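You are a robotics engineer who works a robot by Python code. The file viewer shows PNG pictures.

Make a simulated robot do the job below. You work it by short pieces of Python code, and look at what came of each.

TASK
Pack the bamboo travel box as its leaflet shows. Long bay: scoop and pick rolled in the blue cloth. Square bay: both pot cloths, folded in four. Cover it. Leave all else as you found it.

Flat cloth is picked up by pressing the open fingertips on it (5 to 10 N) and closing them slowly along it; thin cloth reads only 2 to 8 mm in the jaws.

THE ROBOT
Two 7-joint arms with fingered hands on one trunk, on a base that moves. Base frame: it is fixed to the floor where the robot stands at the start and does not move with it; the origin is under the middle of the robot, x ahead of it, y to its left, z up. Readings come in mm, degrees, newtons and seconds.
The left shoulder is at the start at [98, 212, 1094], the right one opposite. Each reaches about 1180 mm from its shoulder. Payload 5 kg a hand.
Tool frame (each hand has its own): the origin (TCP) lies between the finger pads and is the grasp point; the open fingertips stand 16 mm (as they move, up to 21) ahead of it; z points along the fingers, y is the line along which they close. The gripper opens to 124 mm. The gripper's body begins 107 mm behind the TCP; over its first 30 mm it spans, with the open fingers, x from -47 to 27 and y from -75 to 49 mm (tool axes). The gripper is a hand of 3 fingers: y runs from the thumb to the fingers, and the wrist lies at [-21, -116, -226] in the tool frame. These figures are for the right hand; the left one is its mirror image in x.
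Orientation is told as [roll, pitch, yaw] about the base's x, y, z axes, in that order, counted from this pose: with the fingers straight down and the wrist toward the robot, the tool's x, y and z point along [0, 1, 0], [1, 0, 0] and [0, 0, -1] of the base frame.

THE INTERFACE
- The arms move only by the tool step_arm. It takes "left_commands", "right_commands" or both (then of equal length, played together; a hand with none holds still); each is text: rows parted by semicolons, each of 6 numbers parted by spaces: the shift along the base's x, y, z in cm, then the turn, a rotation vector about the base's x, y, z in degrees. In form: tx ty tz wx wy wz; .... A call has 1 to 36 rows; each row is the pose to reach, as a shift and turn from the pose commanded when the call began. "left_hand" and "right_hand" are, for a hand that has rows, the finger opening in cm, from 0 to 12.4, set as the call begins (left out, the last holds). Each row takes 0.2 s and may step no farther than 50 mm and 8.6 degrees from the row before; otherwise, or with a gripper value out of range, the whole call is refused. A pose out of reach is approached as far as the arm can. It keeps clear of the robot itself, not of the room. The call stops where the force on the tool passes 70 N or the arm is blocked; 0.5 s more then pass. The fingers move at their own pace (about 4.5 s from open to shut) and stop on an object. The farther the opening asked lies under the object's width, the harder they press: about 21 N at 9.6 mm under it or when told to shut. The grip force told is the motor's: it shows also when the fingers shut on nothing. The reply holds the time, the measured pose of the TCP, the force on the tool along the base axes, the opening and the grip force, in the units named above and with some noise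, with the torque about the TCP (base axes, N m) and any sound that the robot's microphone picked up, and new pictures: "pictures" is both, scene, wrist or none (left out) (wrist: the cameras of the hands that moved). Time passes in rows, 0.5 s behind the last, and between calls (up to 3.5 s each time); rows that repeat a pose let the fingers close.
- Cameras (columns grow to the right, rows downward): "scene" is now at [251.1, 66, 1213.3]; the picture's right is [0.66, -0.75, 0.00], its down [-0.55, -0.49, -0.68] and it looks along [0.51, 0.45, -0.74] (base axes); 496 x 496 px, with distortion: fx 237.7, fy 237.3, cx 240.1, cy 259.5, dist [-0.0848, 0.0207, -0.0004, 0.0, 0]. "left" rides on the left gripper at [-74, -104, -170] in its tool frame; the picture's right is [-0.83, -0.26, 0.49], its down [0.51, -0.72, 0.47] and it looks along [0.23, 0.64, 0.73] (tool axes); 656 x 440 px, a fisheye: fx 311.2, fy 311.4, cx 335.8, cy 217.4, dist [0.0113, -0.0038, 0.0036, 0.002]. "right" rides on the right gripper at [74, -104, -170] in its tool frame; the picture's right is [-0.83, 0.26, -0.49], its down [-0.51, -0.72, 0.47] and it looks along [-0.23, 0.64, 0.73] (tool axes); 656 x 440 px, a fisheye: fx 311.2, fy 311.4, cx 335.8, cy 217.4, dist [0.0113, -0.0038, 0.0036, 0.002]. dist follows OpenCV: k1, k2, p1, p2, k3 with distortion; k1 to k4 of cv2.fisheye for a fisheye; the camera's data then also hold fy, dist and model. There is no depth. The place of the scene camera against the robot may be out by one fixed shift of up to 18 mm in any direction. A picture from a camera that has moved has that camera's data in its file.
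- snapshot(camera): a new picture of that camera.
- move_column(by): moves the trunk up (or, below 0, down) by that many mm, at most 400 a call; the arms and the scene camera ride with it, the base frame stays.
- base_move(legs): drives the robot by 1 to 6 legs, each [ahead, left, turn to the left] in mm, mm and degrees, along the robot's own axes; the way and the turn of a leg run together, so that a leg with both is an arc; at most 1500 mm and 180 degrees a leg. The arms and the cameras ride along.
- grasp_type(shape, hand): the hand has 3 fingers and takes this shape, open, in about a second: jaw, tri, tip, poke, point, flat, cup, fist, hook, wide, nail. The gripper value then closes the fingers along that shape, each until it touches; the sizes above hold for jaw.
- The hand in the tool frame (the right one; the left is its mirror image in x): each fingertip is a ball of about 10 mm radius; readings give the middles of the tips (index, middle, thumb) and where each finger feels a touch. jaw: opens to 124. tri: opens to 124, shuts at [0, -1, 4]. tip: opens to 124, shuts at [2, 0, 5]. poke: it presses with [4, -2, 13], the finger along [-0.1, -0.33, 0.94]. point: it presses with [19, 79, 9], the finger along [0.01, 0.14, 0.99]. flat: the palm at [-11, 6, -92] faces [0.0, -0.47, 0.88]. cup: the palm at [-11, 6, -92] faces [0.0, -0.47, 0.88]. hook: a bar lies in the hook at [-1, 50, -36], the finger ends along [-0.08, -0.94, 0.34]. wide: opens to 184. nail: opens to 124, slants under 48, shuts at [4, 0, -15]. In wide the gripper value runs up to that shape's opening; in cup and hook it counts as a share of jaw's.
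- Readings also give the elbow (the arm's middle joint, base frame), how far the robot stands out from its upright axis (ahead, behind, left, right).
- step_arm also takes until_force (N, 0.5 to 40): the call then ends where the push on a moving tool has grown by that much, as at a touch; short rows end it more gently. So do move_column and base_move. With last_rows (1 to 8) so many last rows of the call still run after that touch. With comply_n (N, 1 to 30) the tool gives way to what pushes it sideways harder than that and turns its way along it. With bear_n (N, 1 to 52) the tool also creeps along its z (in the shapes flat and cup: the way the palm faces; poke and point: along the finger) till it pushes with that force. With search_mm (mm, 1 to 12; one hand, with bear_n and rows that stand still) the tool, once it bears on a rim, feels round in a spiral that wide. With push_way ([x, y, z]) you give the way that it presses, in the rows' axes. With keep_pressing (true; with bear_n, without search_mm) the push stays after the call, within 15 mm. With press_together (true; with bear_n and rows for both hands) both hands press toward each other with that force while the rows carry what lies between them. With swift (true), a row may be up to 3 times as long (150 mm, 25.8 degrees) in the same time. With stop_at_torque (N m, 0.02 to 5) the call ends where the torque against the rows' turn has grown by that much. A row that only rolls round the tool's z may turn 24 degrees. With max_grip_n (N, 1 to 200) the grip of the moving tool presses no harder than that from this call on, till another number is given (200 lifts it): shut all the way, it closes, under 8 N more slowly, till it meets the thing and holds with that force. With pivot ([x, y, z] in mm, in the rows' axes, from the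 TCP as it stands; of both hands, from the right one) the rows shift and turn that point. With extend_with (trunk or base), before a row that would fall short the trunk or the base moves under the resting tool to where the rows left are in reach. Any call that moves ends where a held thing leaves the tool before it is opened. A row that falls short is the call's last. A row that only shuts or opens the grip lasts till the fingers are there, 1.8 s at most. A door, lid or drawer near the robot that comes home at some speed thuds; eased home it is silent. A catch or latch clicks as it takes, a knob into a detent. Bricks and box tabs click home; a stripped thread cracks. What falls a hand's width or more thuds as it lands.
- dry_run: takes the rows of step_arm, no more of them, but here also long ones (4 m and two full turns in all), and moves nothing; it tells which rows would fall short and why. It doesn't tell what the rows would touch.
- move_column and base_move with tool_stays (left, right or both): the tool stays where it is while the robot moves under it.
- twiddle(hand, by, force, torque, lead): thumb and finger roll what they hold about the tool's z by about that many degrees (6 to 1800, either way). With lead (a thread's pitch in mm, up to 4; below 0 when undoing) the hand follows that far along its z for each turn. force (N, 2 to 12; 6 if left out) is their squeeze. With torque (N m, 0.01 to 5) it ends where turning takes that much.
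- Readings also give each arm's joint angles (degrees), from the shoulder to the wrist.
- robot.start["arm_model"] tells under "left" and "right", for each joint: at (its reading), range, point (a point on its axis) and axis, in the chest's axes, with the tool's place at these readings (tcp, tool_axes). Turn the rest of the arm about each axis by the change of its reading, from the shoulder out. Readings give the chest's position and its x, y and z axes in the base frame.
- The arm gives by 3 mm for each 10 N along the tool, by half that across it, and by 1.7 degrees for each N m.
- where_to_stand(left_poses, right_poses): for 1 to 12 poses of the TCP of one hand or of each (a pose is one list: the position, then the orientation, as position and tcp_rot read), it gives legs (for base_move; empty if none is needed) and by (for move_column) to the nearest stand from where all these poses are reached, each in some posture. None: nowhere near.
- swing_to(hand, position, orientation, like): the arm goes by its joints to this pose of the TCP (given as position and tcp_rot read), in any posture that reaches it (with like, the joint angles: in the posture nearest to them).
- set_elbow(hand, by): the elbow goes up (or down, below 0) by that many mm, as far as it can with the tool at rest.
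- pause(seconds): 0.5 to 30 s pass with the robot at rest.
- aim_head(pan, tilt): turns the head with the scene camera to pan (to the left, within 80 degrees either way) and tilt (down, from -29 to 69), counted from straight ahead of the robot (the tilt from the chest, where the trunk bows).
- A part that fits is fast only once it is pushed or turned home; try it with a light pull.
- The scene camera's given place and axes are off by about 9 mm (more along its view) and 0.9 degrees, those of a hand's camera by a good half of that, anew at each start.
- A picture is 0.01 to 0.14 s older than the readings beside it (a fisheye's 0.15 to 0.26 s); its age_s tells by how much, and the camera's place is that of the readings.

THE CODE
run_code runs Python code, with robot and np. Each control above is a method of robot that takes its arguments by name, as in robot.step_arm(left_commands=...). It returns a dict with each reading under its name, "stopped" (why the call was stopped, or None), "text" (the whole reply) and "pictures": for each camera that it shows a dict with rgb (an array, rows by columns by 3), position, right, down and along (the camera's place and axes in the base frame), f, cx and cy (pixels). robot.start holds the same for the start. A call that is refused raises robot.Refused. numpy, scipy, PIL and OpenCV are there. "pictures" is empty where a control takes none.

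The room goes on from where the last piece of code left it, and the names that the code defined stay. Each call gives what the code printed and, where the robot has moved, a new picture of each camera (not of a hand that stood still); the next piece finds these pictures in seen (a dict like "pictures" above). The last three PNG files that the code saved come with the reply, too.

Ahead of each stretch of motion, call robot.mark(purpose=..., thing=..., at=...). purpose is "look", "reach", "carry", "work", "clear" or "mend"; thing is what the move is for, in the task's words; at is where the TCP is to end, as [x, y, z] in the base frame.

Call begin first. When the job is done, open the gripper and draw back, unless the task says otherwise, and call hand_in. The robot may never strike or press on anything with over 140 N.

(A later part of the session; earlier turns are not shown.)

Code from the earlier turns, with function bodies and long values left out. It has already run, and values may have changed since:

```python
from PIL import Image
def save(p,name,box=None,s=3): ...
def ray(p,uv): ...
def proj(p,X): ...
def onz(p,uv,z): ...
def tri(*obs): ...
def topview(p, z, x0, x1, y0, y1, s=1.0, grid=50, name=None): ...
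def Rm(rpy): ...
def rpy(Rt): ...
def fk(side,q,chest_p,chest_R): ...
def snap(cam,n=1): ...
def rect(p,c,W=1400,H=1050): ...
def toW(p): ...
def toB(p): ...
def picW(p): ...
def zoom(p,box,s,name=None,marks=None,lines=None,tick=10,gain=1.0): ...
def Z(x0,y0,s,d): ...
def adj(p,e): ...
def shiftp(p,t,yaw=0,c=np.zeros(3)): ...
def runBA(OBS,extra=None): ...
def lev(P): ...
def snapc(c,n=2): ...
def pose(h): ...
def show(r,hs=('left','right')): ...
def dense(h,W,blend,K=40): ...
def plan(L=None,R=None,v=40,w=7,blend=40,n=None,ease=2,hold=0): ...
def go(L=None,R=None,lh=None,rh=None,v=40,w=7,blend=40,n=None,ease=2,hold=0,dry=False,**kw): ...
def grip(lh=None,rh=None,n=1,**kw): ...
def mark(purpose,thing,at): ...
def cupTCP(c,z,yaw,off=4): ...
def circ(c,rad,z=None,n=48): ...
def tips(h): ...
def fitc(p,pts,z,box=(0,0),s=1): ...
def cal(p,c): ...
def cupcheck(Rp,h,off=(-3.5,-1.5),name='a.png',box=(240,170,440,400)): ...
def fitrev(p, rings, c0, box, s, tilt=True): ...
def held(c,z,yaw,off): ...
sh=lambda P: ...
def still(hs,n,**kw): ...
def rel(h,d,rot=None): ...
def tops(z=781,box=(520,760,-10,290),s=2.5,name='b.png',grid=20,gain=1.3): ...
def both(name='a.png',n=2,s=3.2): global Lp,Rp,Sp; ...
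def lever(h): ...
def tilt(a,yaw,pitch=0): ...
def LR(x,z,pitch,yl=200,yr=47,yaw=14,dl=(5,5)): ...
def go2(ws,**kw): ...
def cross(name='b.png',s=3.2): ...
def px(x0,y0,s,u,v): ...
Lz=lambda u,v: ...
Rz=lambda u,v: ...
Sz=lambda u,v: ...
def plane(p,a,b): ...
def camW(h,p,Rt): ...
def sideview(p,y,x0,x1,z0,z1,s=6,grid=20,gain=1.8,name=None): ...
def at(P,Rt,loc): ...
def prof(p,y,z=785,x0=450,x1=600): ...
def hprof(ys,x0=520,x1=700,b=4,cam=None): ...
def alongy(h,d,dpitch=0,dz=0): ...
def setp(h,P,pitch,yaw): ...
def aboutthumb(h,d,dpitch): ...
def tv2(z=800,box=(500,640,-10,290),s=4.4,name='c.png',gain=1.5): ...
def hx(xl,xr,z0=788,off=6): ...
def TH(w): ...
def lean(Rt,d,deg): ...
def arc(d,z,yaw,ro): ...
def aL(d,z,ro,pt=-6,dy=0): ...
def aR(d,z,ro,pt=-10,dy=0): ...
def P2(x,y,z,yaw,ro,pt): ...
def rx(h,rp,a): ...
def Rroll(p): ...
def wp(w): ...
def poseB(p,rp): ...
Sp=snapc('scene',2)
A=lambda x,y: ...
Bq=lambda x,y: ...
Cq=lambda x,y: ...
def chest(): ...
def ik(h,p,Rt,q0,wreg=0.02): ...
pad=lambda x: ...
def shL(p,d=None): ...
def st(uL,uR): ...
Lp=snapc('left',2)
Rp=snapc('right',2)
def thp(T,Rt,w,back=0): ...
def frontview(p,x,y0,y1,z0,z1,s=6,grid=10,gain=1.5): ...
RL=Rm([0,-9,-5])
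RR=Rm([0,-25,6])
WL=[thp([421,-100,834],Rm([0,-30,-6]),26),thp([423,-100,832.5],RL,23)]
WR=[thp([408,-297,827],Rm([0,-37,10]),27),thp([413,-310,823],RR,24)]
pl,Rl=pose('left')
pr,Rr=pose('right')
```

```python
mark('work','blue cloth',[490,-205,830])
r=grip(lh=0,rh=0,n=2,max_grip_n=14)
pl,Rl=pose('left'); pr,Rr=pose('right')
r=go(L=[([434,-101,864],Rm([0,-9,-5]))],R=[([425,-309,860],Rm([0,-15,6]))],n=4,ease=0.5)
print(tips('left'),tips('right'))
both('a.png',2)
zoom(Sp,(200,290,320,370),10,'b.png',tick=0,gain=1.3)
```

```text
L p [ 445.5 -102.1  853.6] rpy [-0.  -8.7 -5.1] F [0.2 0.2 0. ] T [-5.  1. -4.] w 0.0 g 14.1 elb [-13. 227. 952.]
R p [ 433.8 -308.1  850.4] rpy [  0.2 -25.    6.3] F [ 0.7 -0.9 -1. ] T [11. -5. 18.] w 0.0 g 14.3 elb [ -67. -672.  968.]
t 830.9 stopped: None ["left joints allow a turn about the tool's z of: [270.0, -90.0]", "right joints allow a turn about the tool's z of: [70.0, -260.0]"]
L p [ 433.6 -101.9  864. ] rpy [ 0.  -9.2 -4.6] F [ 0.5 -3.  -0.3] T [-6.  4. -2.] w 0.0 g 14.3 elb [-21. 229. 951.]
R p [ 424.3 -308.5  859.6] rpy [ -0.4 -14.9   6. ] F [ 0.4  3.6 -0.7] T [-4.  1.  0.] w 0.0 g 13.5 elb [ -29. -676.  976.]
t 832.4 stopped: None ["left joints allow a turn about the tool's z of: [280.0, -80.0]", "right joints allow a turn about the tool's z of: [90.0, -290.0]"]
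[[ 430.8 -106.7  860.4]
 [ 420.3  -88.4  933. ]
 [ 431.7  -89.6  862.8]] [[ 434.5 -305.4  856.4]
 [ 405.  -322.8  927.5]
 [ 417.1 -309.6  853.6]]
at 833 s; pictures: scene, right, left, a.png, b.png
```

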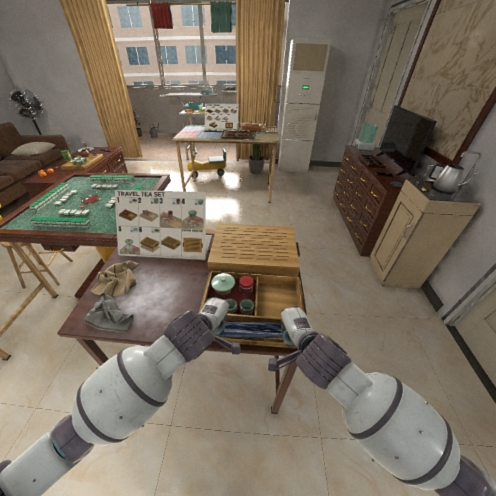

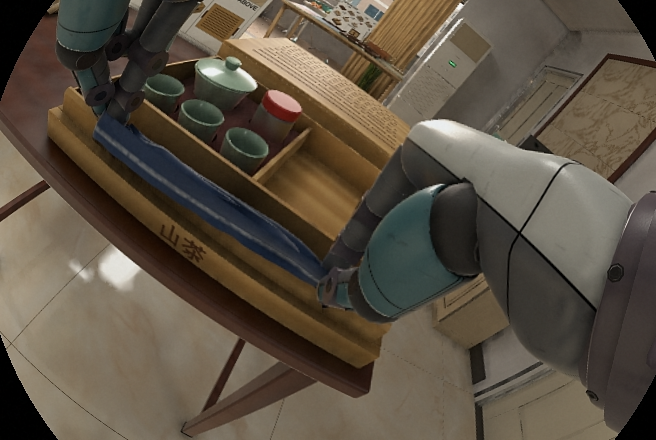

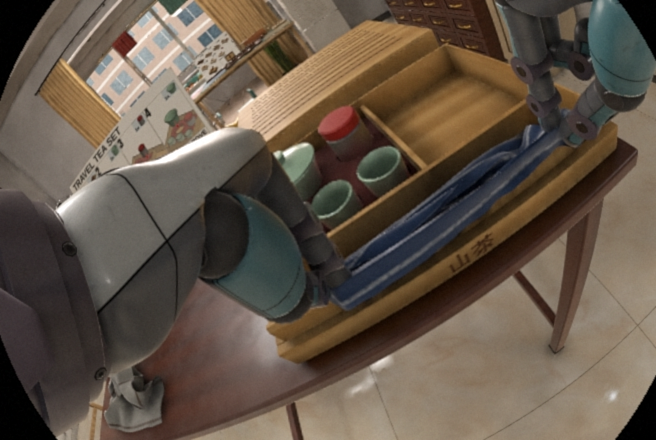

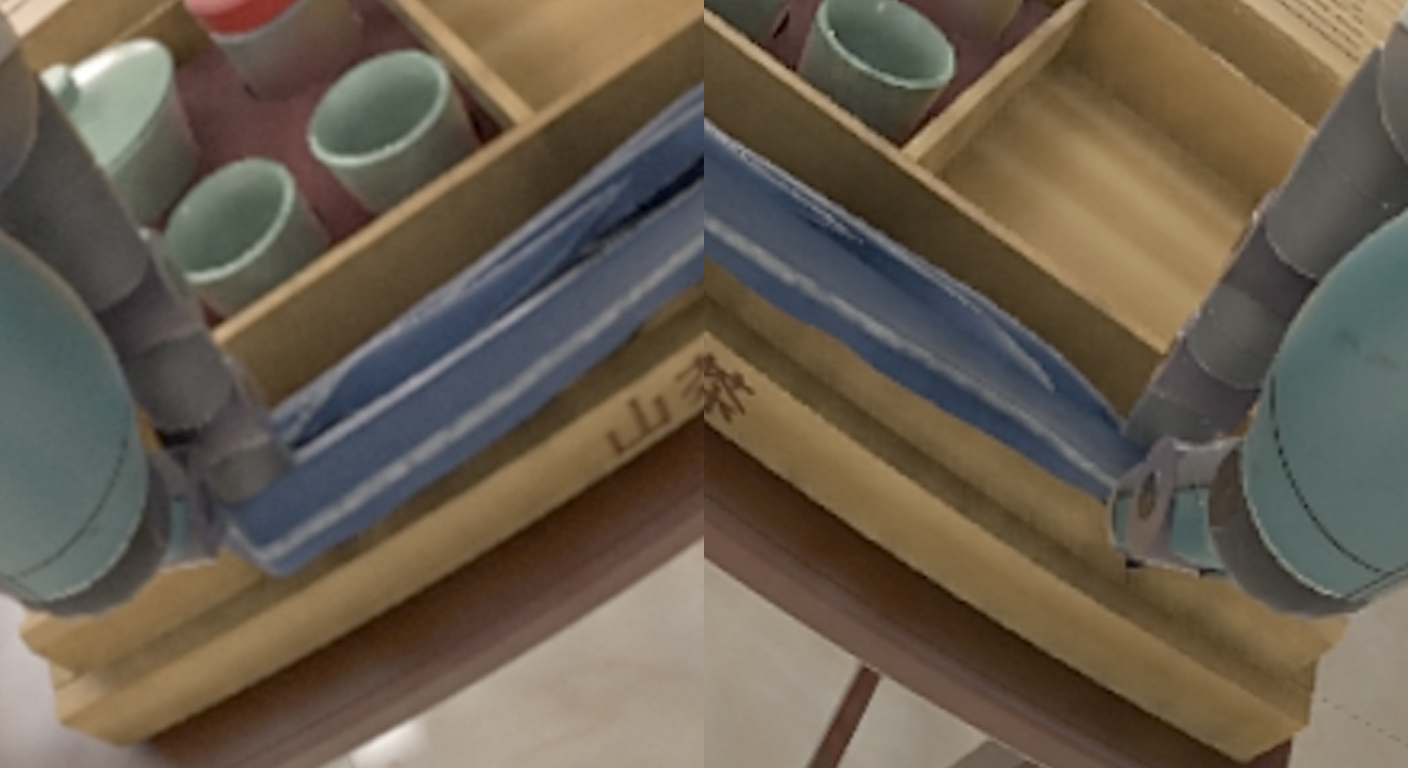

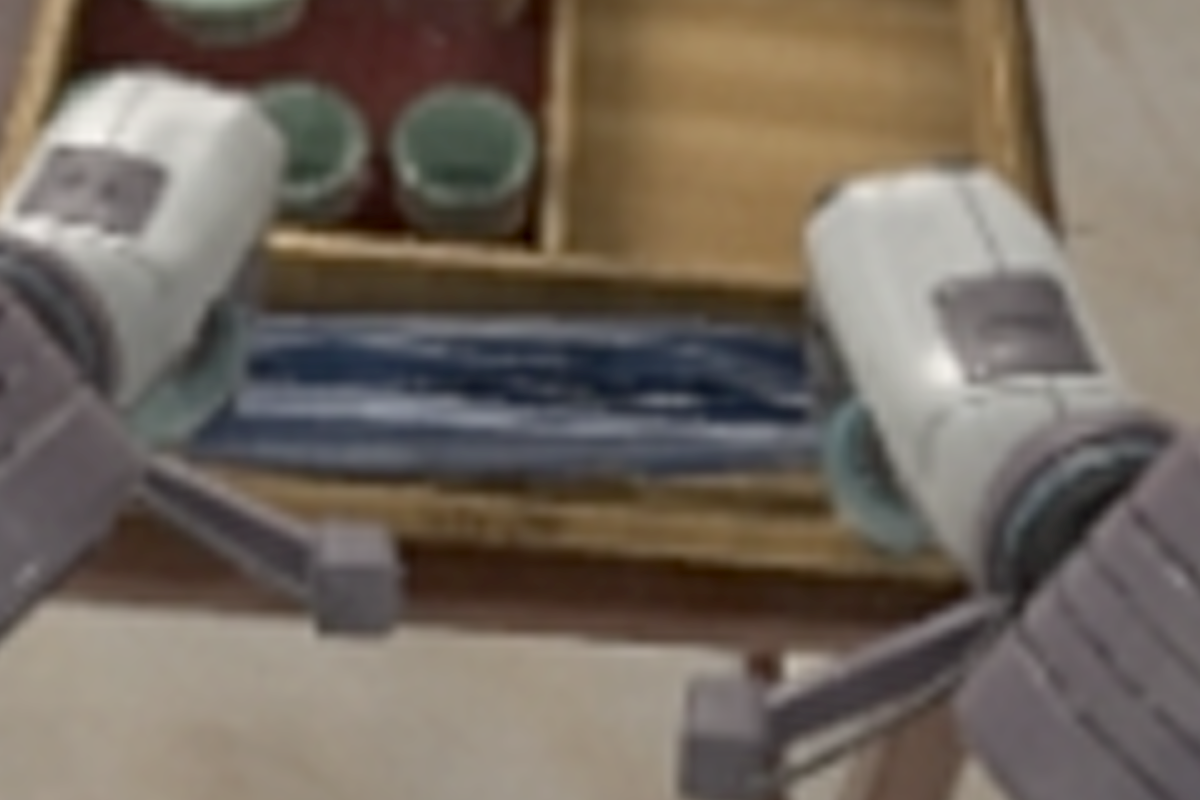

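```python
both('a.png',4)
Image.fromarray(np.vstack([zoom(Lp,(320,100,600,320),4.6,tick=0,gain=1.8)])).save('a.png')
Image.fromarray(np.vstack([zoom(Rp,(80,100,360,320),4.6,tick=0,gain=1.8)])).save('b.png')
zoom(Sp,(215,310,295,345),16,'c.png',tick=0,gain=1.6)
```

```text
at 833 s; pictures: a.png, b.png, c.png
```

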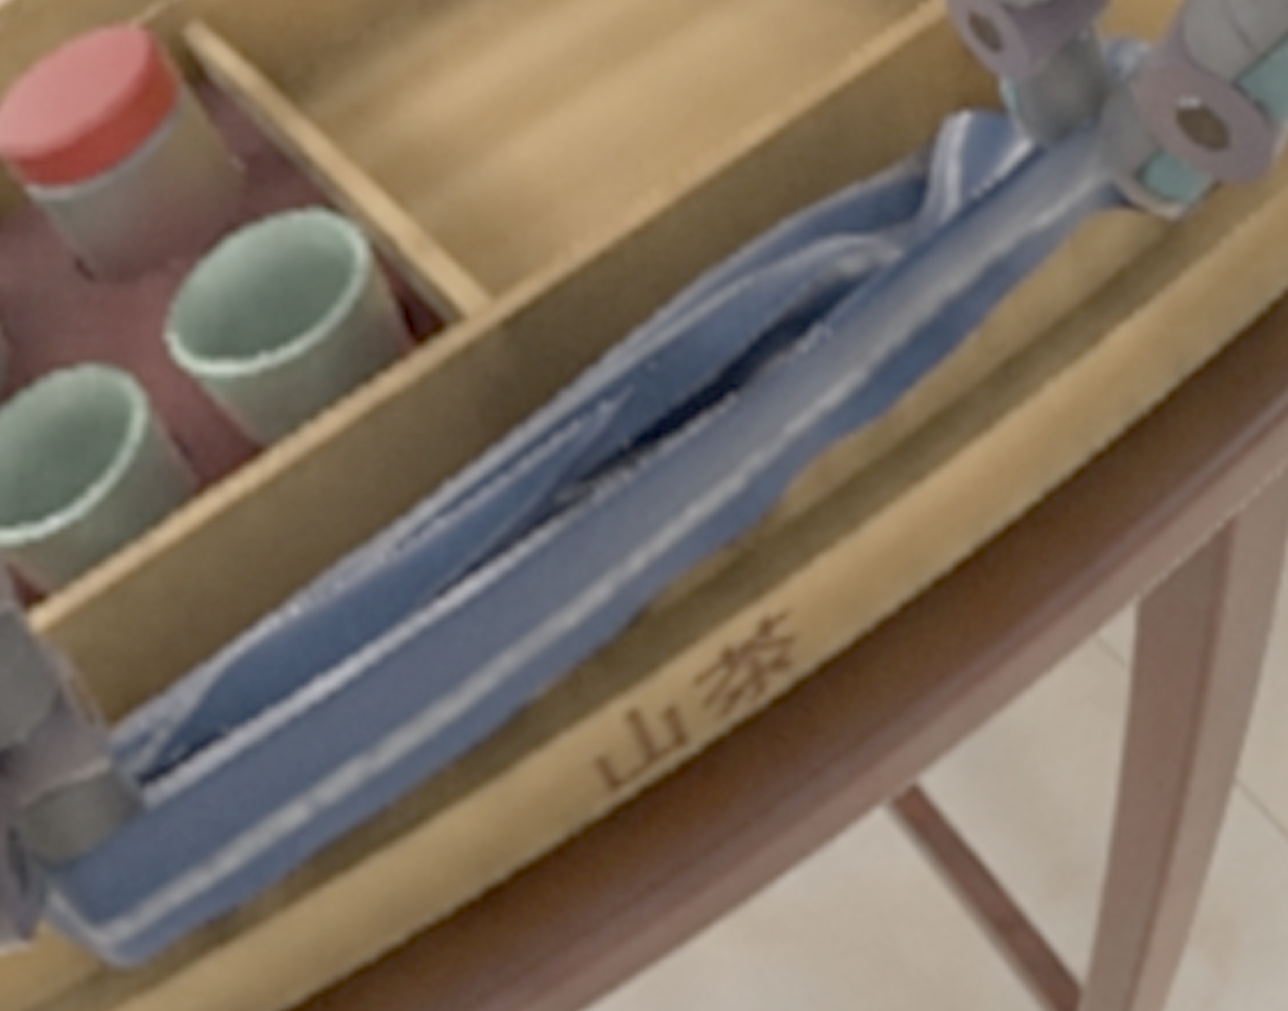

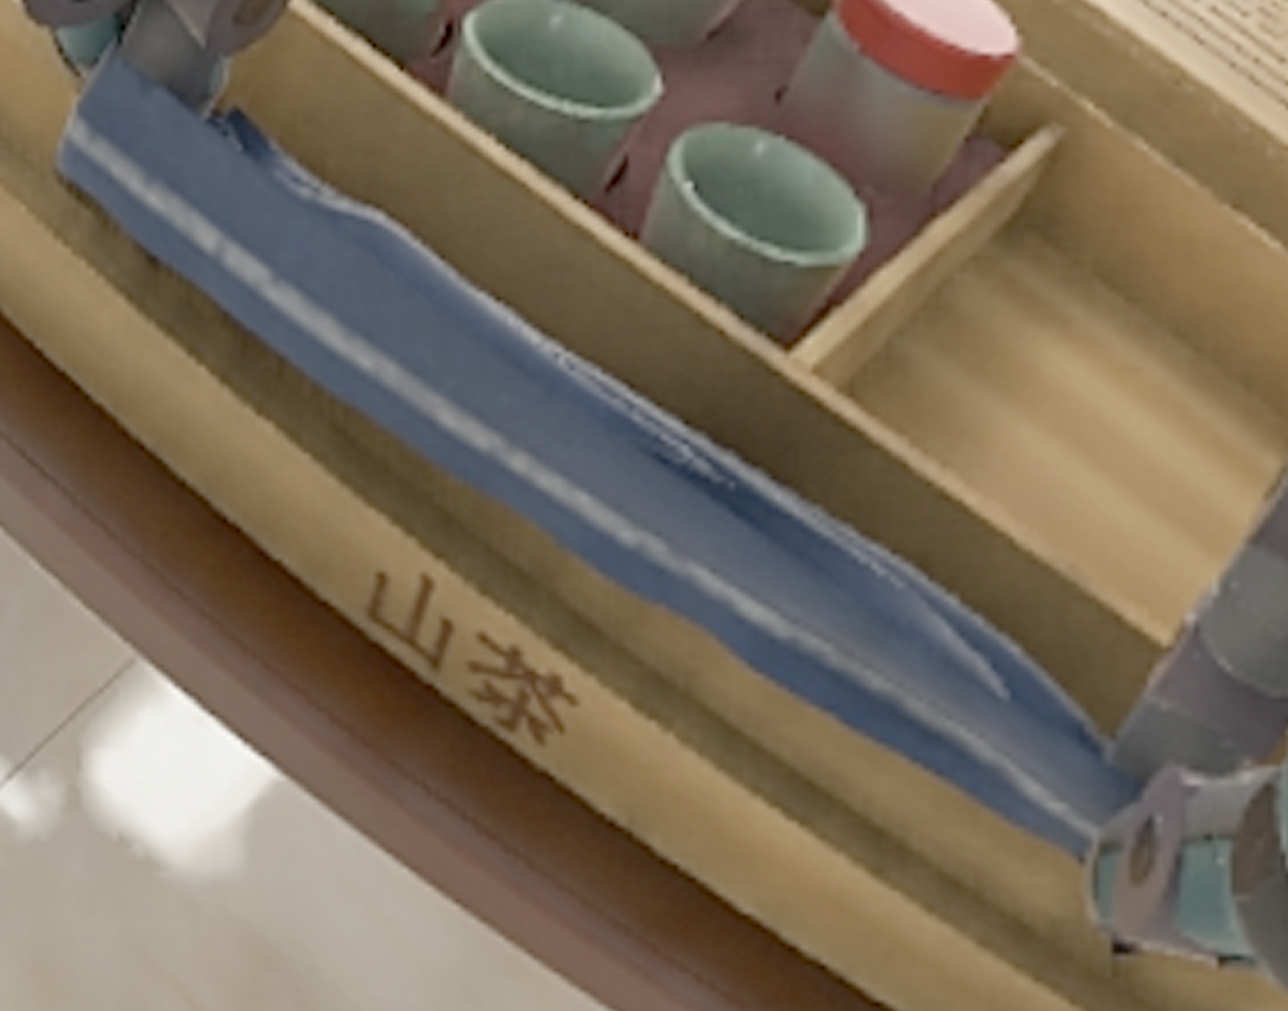

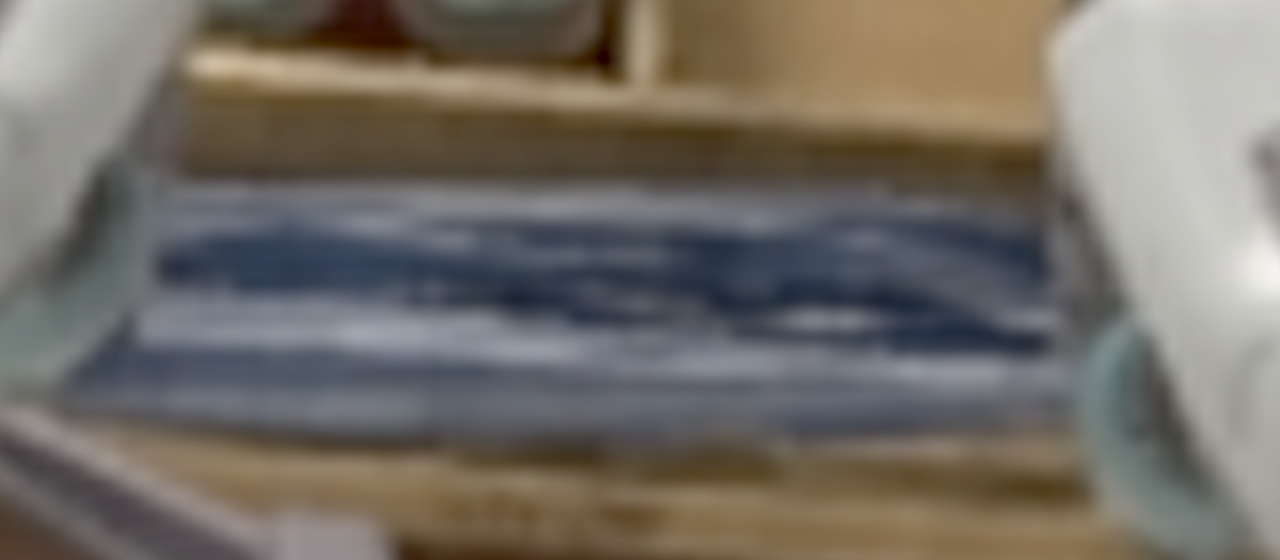

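```python
WL=[[460,-103.5,872,0,0,-8],[483,-104,864,0,8,-14],[498,-104,847,0,14,-20]]
WR=[[452,-307.5,868,0,-2,10],[474,-307,860,0,8,16],[489,-307,843,0,15,22]]
print(robot.dry_run(**plan(WL,WR,12,6,12))['text'])
r=go(L=WL,R=WR,v=12,w=6,blend=12)
print(tips('left'),tips('right'))
both('a.png',3)
zoom(Sp,(200,290,320,370),10,'b.png',tick=0,gain=1.3)
tv2(825,(400,560,-380,-60),4.0,'c.png',gain=1.8)
```

```text
every row is in reach
left fingertips at the last pose, as now bent (base frame): [[621.0, 732.0, 845.0], [636.0, 713.0, 916.0], [638.0, 730.0, 848.0]]
right fingertips at the last pose, as now bent (base frame): [[430.0, 691.0, 835.0], [422.0, 676.0, 913.0], [418.0, 704.0, 842.0]]
L p [ 497.6 -105.1  847.5] rpy [ -0.4  14.1 -20.3] F [ 0.4 -4.6 -1.1] T [-10.   2.   8.] w 0.0 g 13.9 elb [116. 206. 989.]
R p [ 488.1 -306.5  844.3] rpy [ 0.1 15.  21.9] F [0.2 5.3 0. ] T [-2.  4. -1.] w 0.0 g 14.4 elb [ 127. -643. 1014.]
t 834.9 stopped: None ["left joints allow a turn about the tool's z of: [200.0, -60.0]", "right joints allow a turn about the tool's z of: [60.0, -200.0]"]
[[ 492.9 -108.3  845.5]
 [ 515.3  -97.9  916.4]
 [ 498.8  -92.6  847.5]] [[ 494.3 -301.8  836.3]
 [ 507.7 -312.5  913.3]
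 [ 479.7 -310.2  842.7]]
at 835 s; pictures: scene, right, left, a.png, b.png, c.png
```

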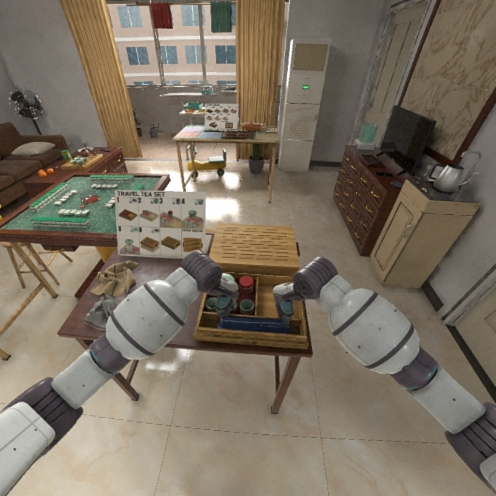

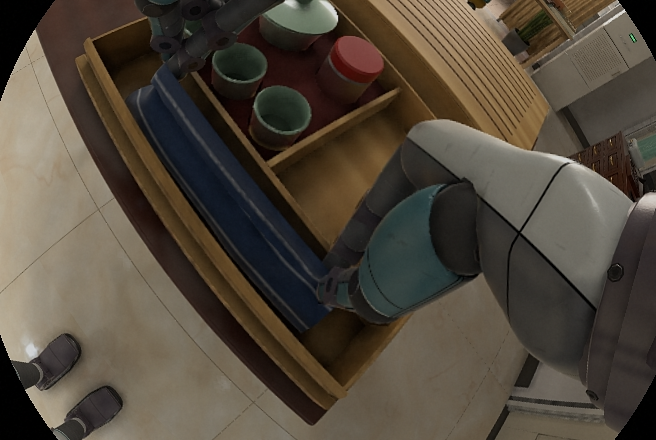

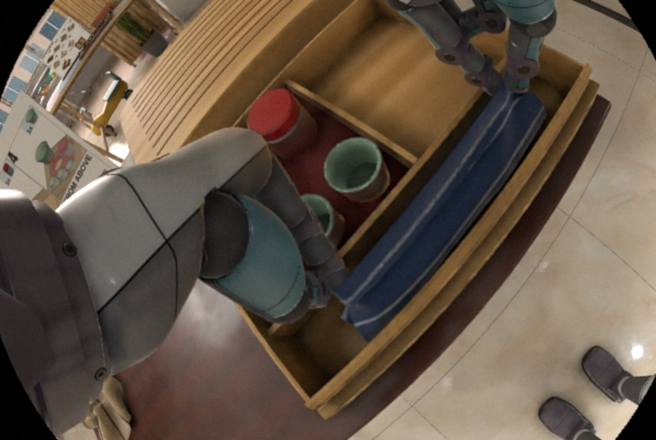

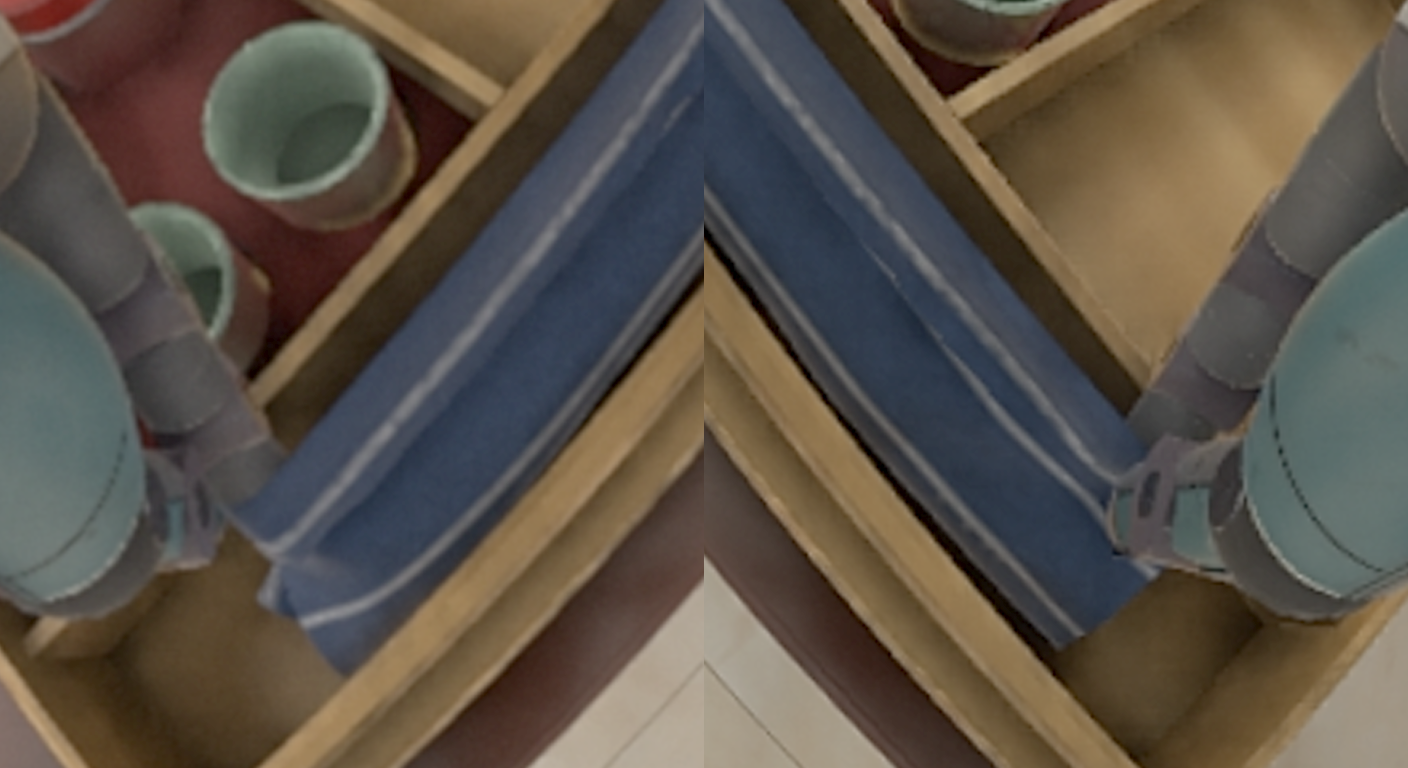

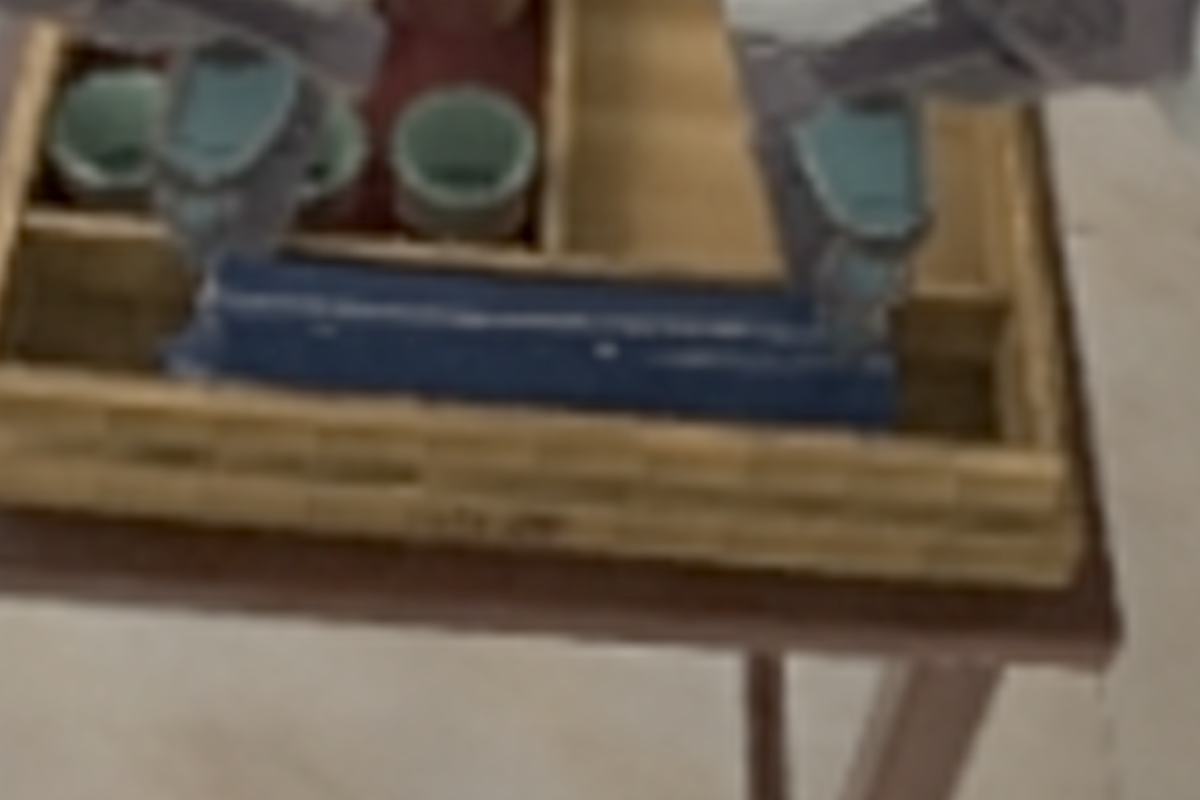

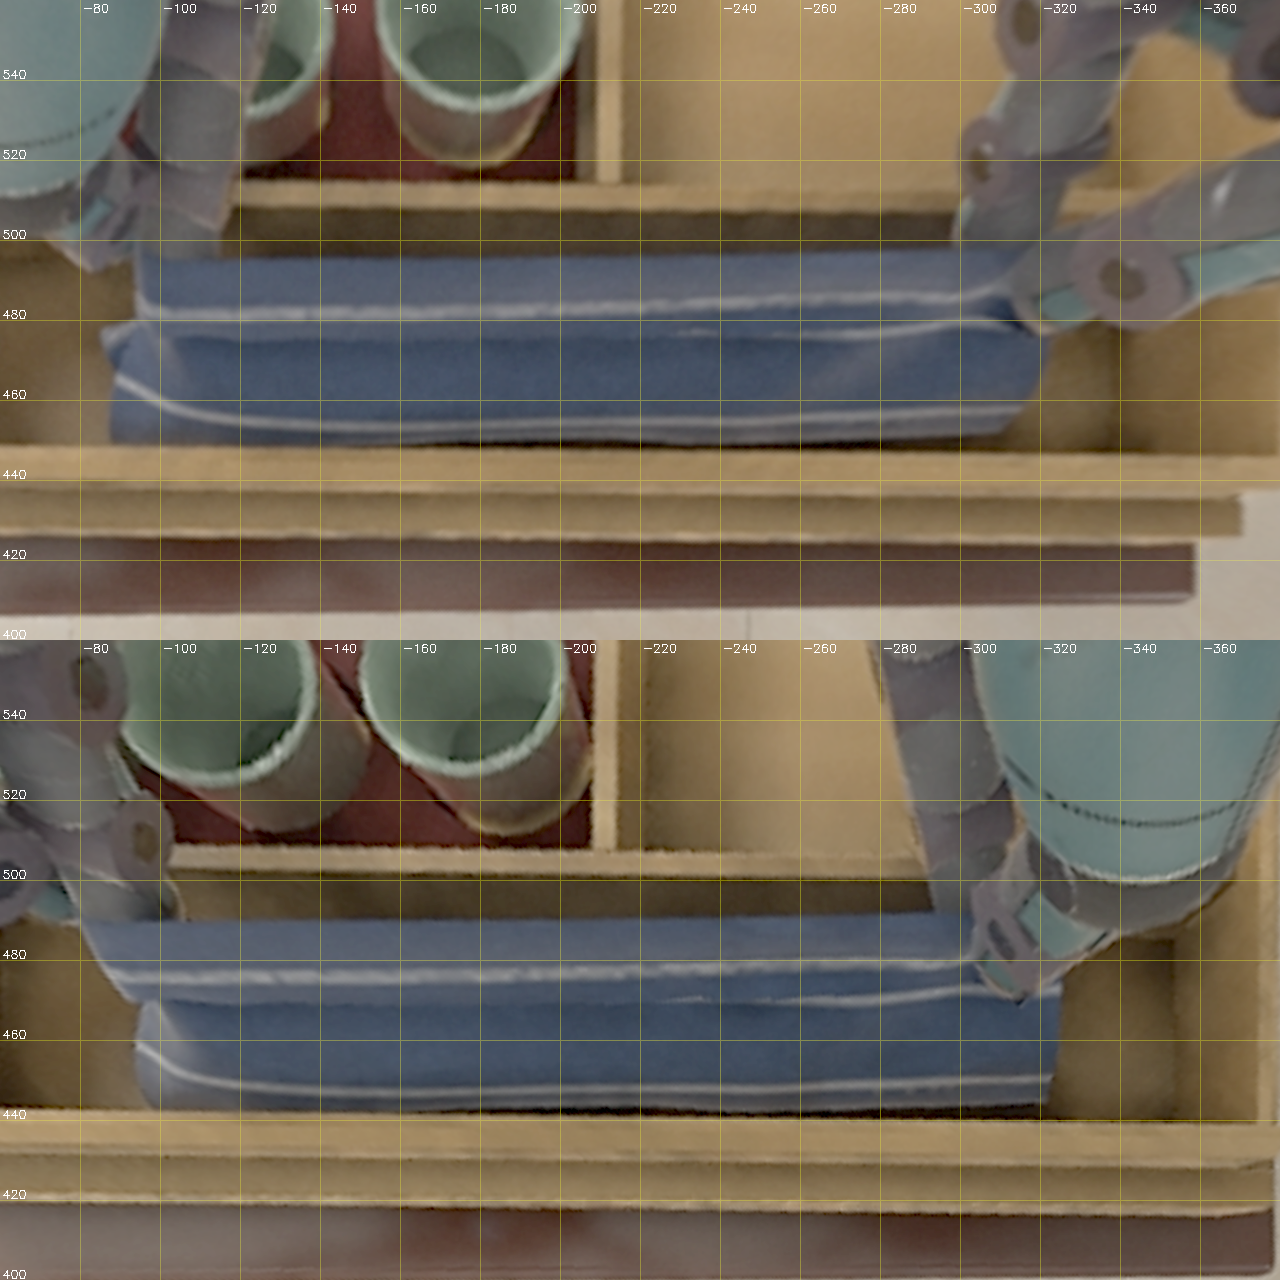

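```python
mark('clear','blue cloth',[490,-205,875])
r=go(L=[[499,-107,846,0,14,-22]],R=[[488,-304,843,0,14,24]],n=2,ease=0.5,hold=5,lh=24,rh=22)
WL=[[500,-98,868,0,8,-45],[494,-125,875,0,0,-90]]
WR=[[492,-312,866,0,8,45],[487,-285,870,0,0,90]]
r=go(L=WL,R=WR,v=20,w=7.5,blend=15)
print(tips('left'),tips('right'))
both('a.png',3)
zoom(Sp,(200,290,320,370),10,'b.png',tick=0,gain=1.3)
tv2(825,(400,560,-380,-60),4.0,'c.png',gain=1.8)
```

```text
L p [ 496.5 -105.1  848.7] rpy [  0.2  13.9 -22.2] F [-9.2  2.1  7.3] T [-8.  7. -3.] w 24.1 g 0.1 elb [118. 207. 991.]
R p [ 487.4 -305.5  843.9] rpy [-0.2 13.9 23.6] F [-1.  -0.7  3.3] T [-6.  2.  3.] w 22.6 g 0.1 elb [ 124. -645. 1015.]
t 836.8 stopped: None ['left_touch: [[-3.3, 18.2, 14.6], -, -]', 'right_touch: [[0.4, 21.5, 16.4], -, -]', "left joints allow a turn about the tool's z of: [200.0, -60.0]", "right joints allow a turn about the tool's z of: [80.0, -200.0]"]
L p [ 496.8 -125.   872.2] rpy [  0.1   0.1 -90. ] F [ 0.5  0.3 -0.2] T [-6.  8. -3.] w 24.3 g 0.0 elb [ 158.  243. 1039.]
R p [ 488.7 -284.9  868.7] rpy [ 0.   0.2 90.1] F [ 0.3  0.4 -0.3] T [-4.  6.  5.] w 23.6 g 0.0 elb [ 161. -670. 1059.]
t 839.8 stopped: None ["left joints allow a turn about the tool's z of: [150.0, -180.0]", "right joints allow a turn about the tool's z of: [180.0, -150.0]"]
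[[ 494.5 -147.   866.8]
 [ 508.9 -121.   928.9]
 [ 496.5 -101.8  868.1]] [[ 487.3 -263.6  863.7]
 [ 500.7 -288.6  925.8]
 [ 489.1 -306.9  865.6]]
at 840 s; pictures: scene, right, left, a.png, b.png, c.png
```

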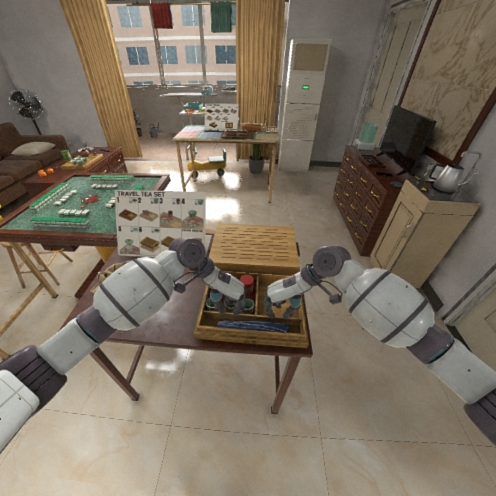

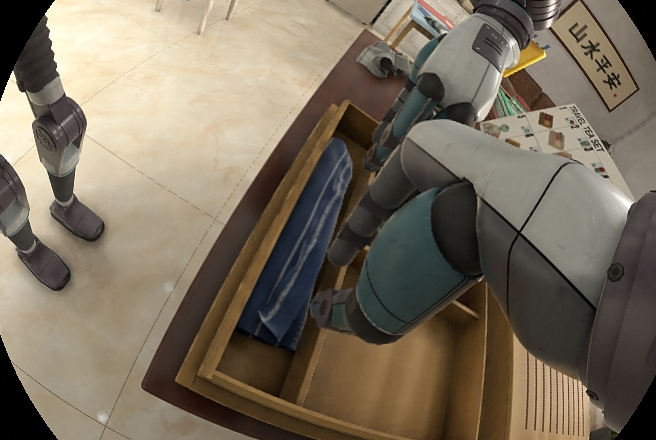

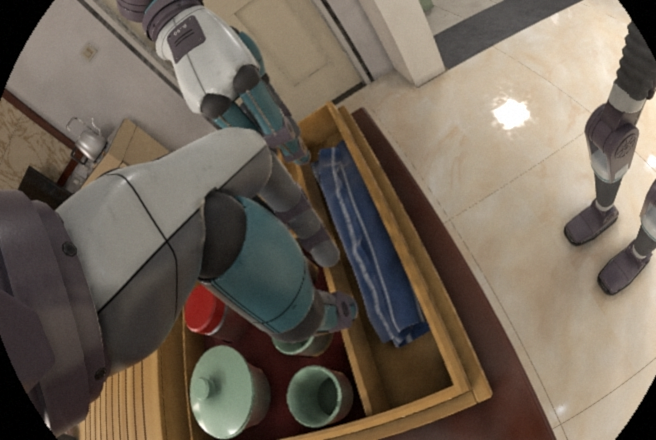

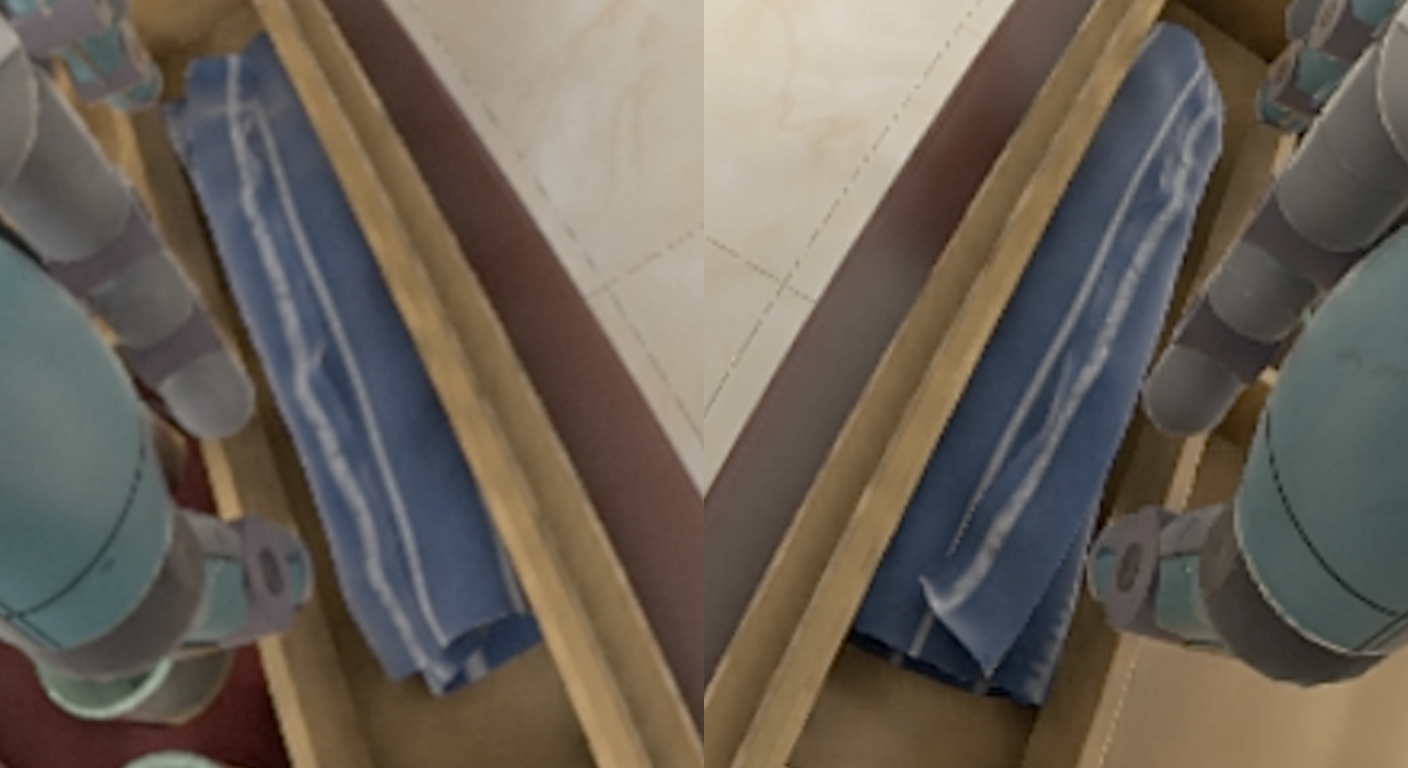

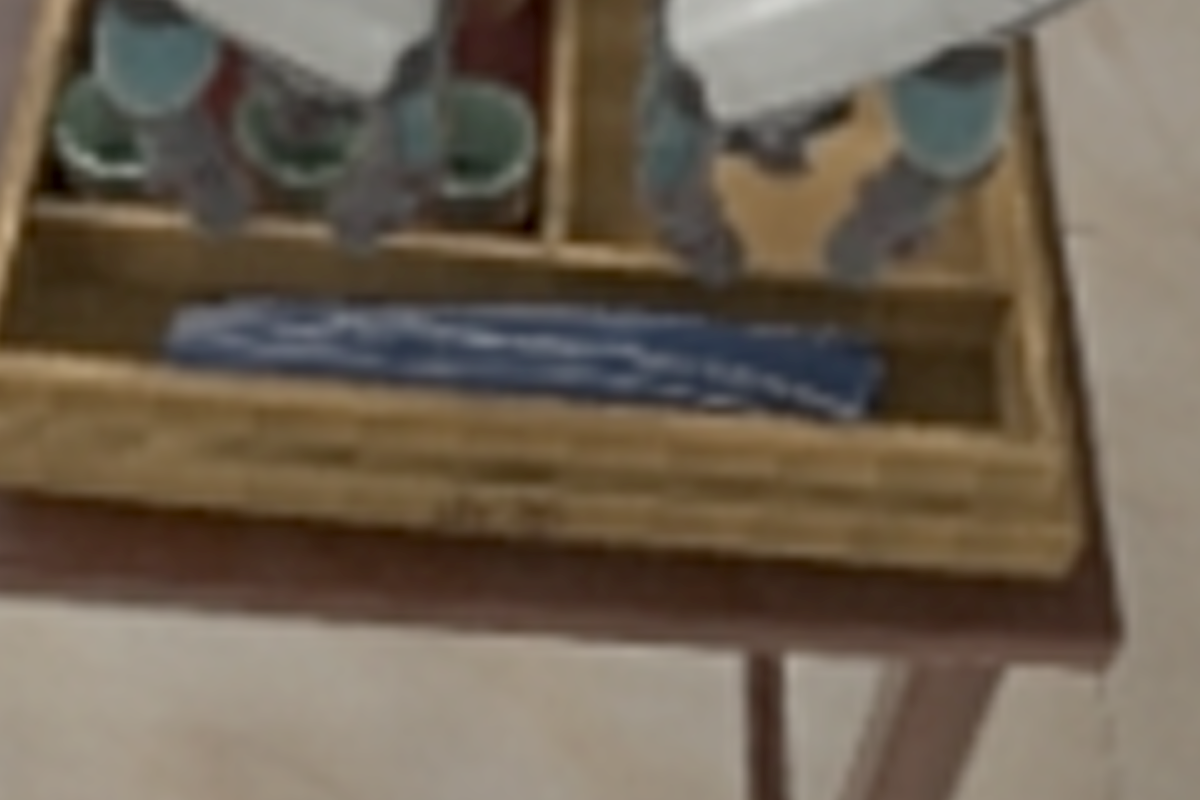

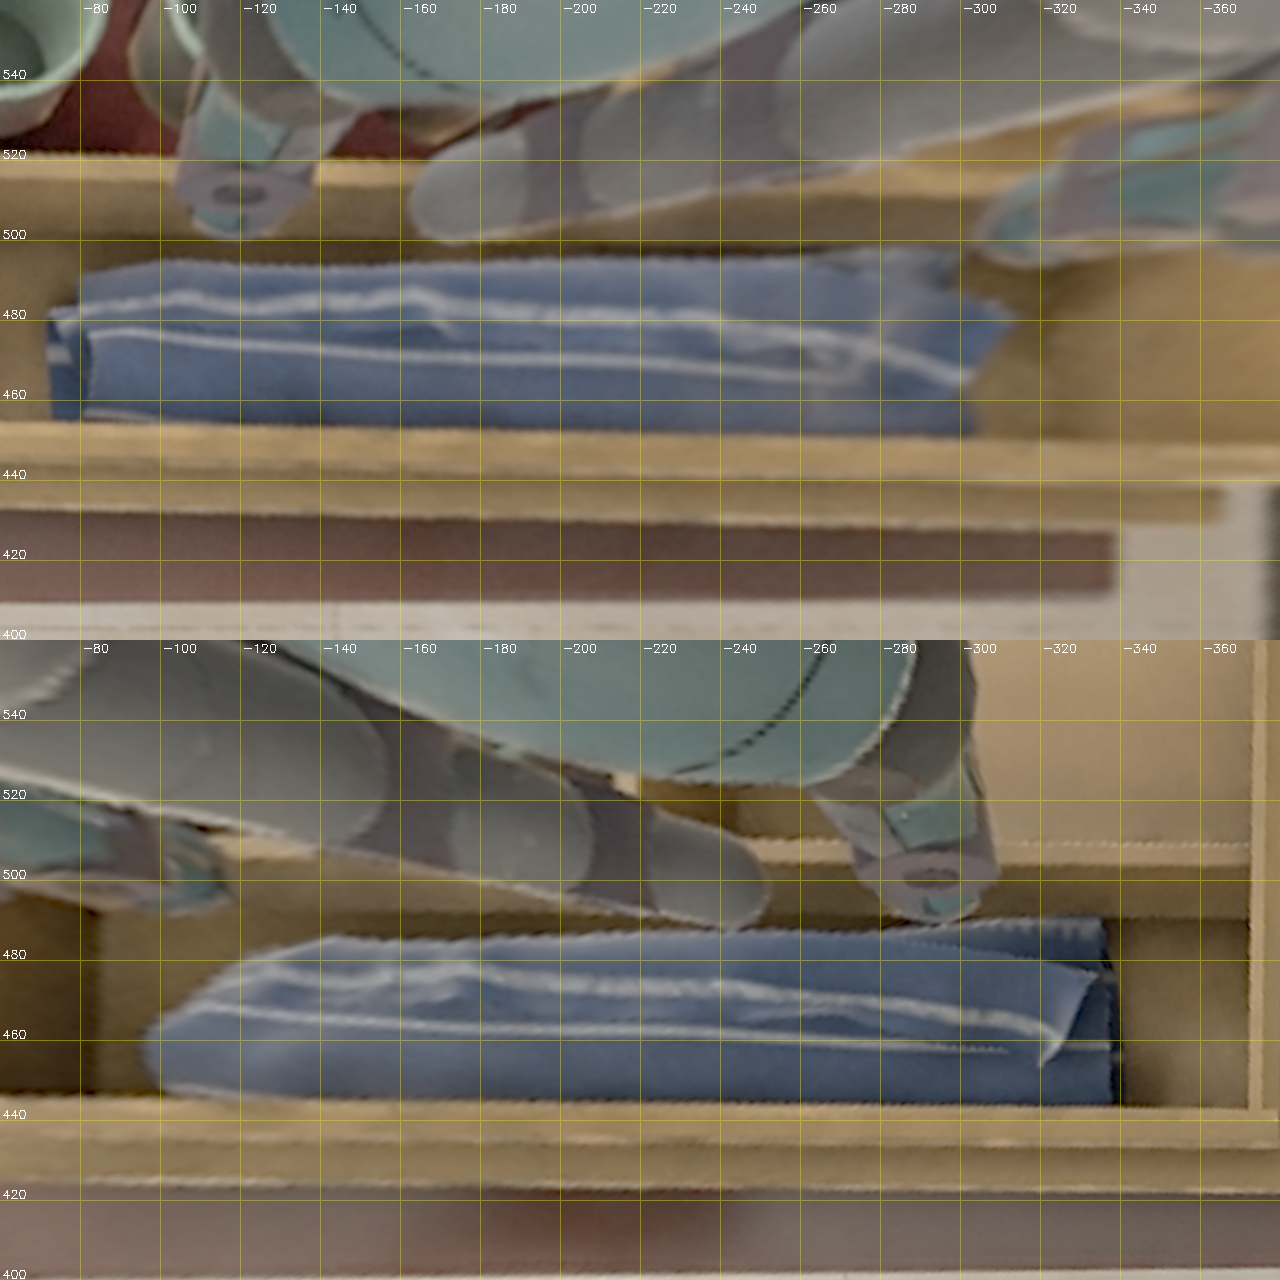

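```python
both('a.png',5)
a=zoom(Lp,(340,240,440,355),7,tick=10,gain=2.0); b=zoom(Rp,(225,245,325,360),7,tick=10,gain=2.0)
Image.fromarray(np.hstack([a,b])).save('a.png')
a=zoom(Lp,(300,130,400,260),7,tick=10,gain=2.0); b=zoom(Rp,(265,125,365,255),7,tick=10,gain=2.0)
Image.fromarray(np.hstack([a,b])).save('b.png')
```

```text
at 840 s; pictures: a.png, b.png
```

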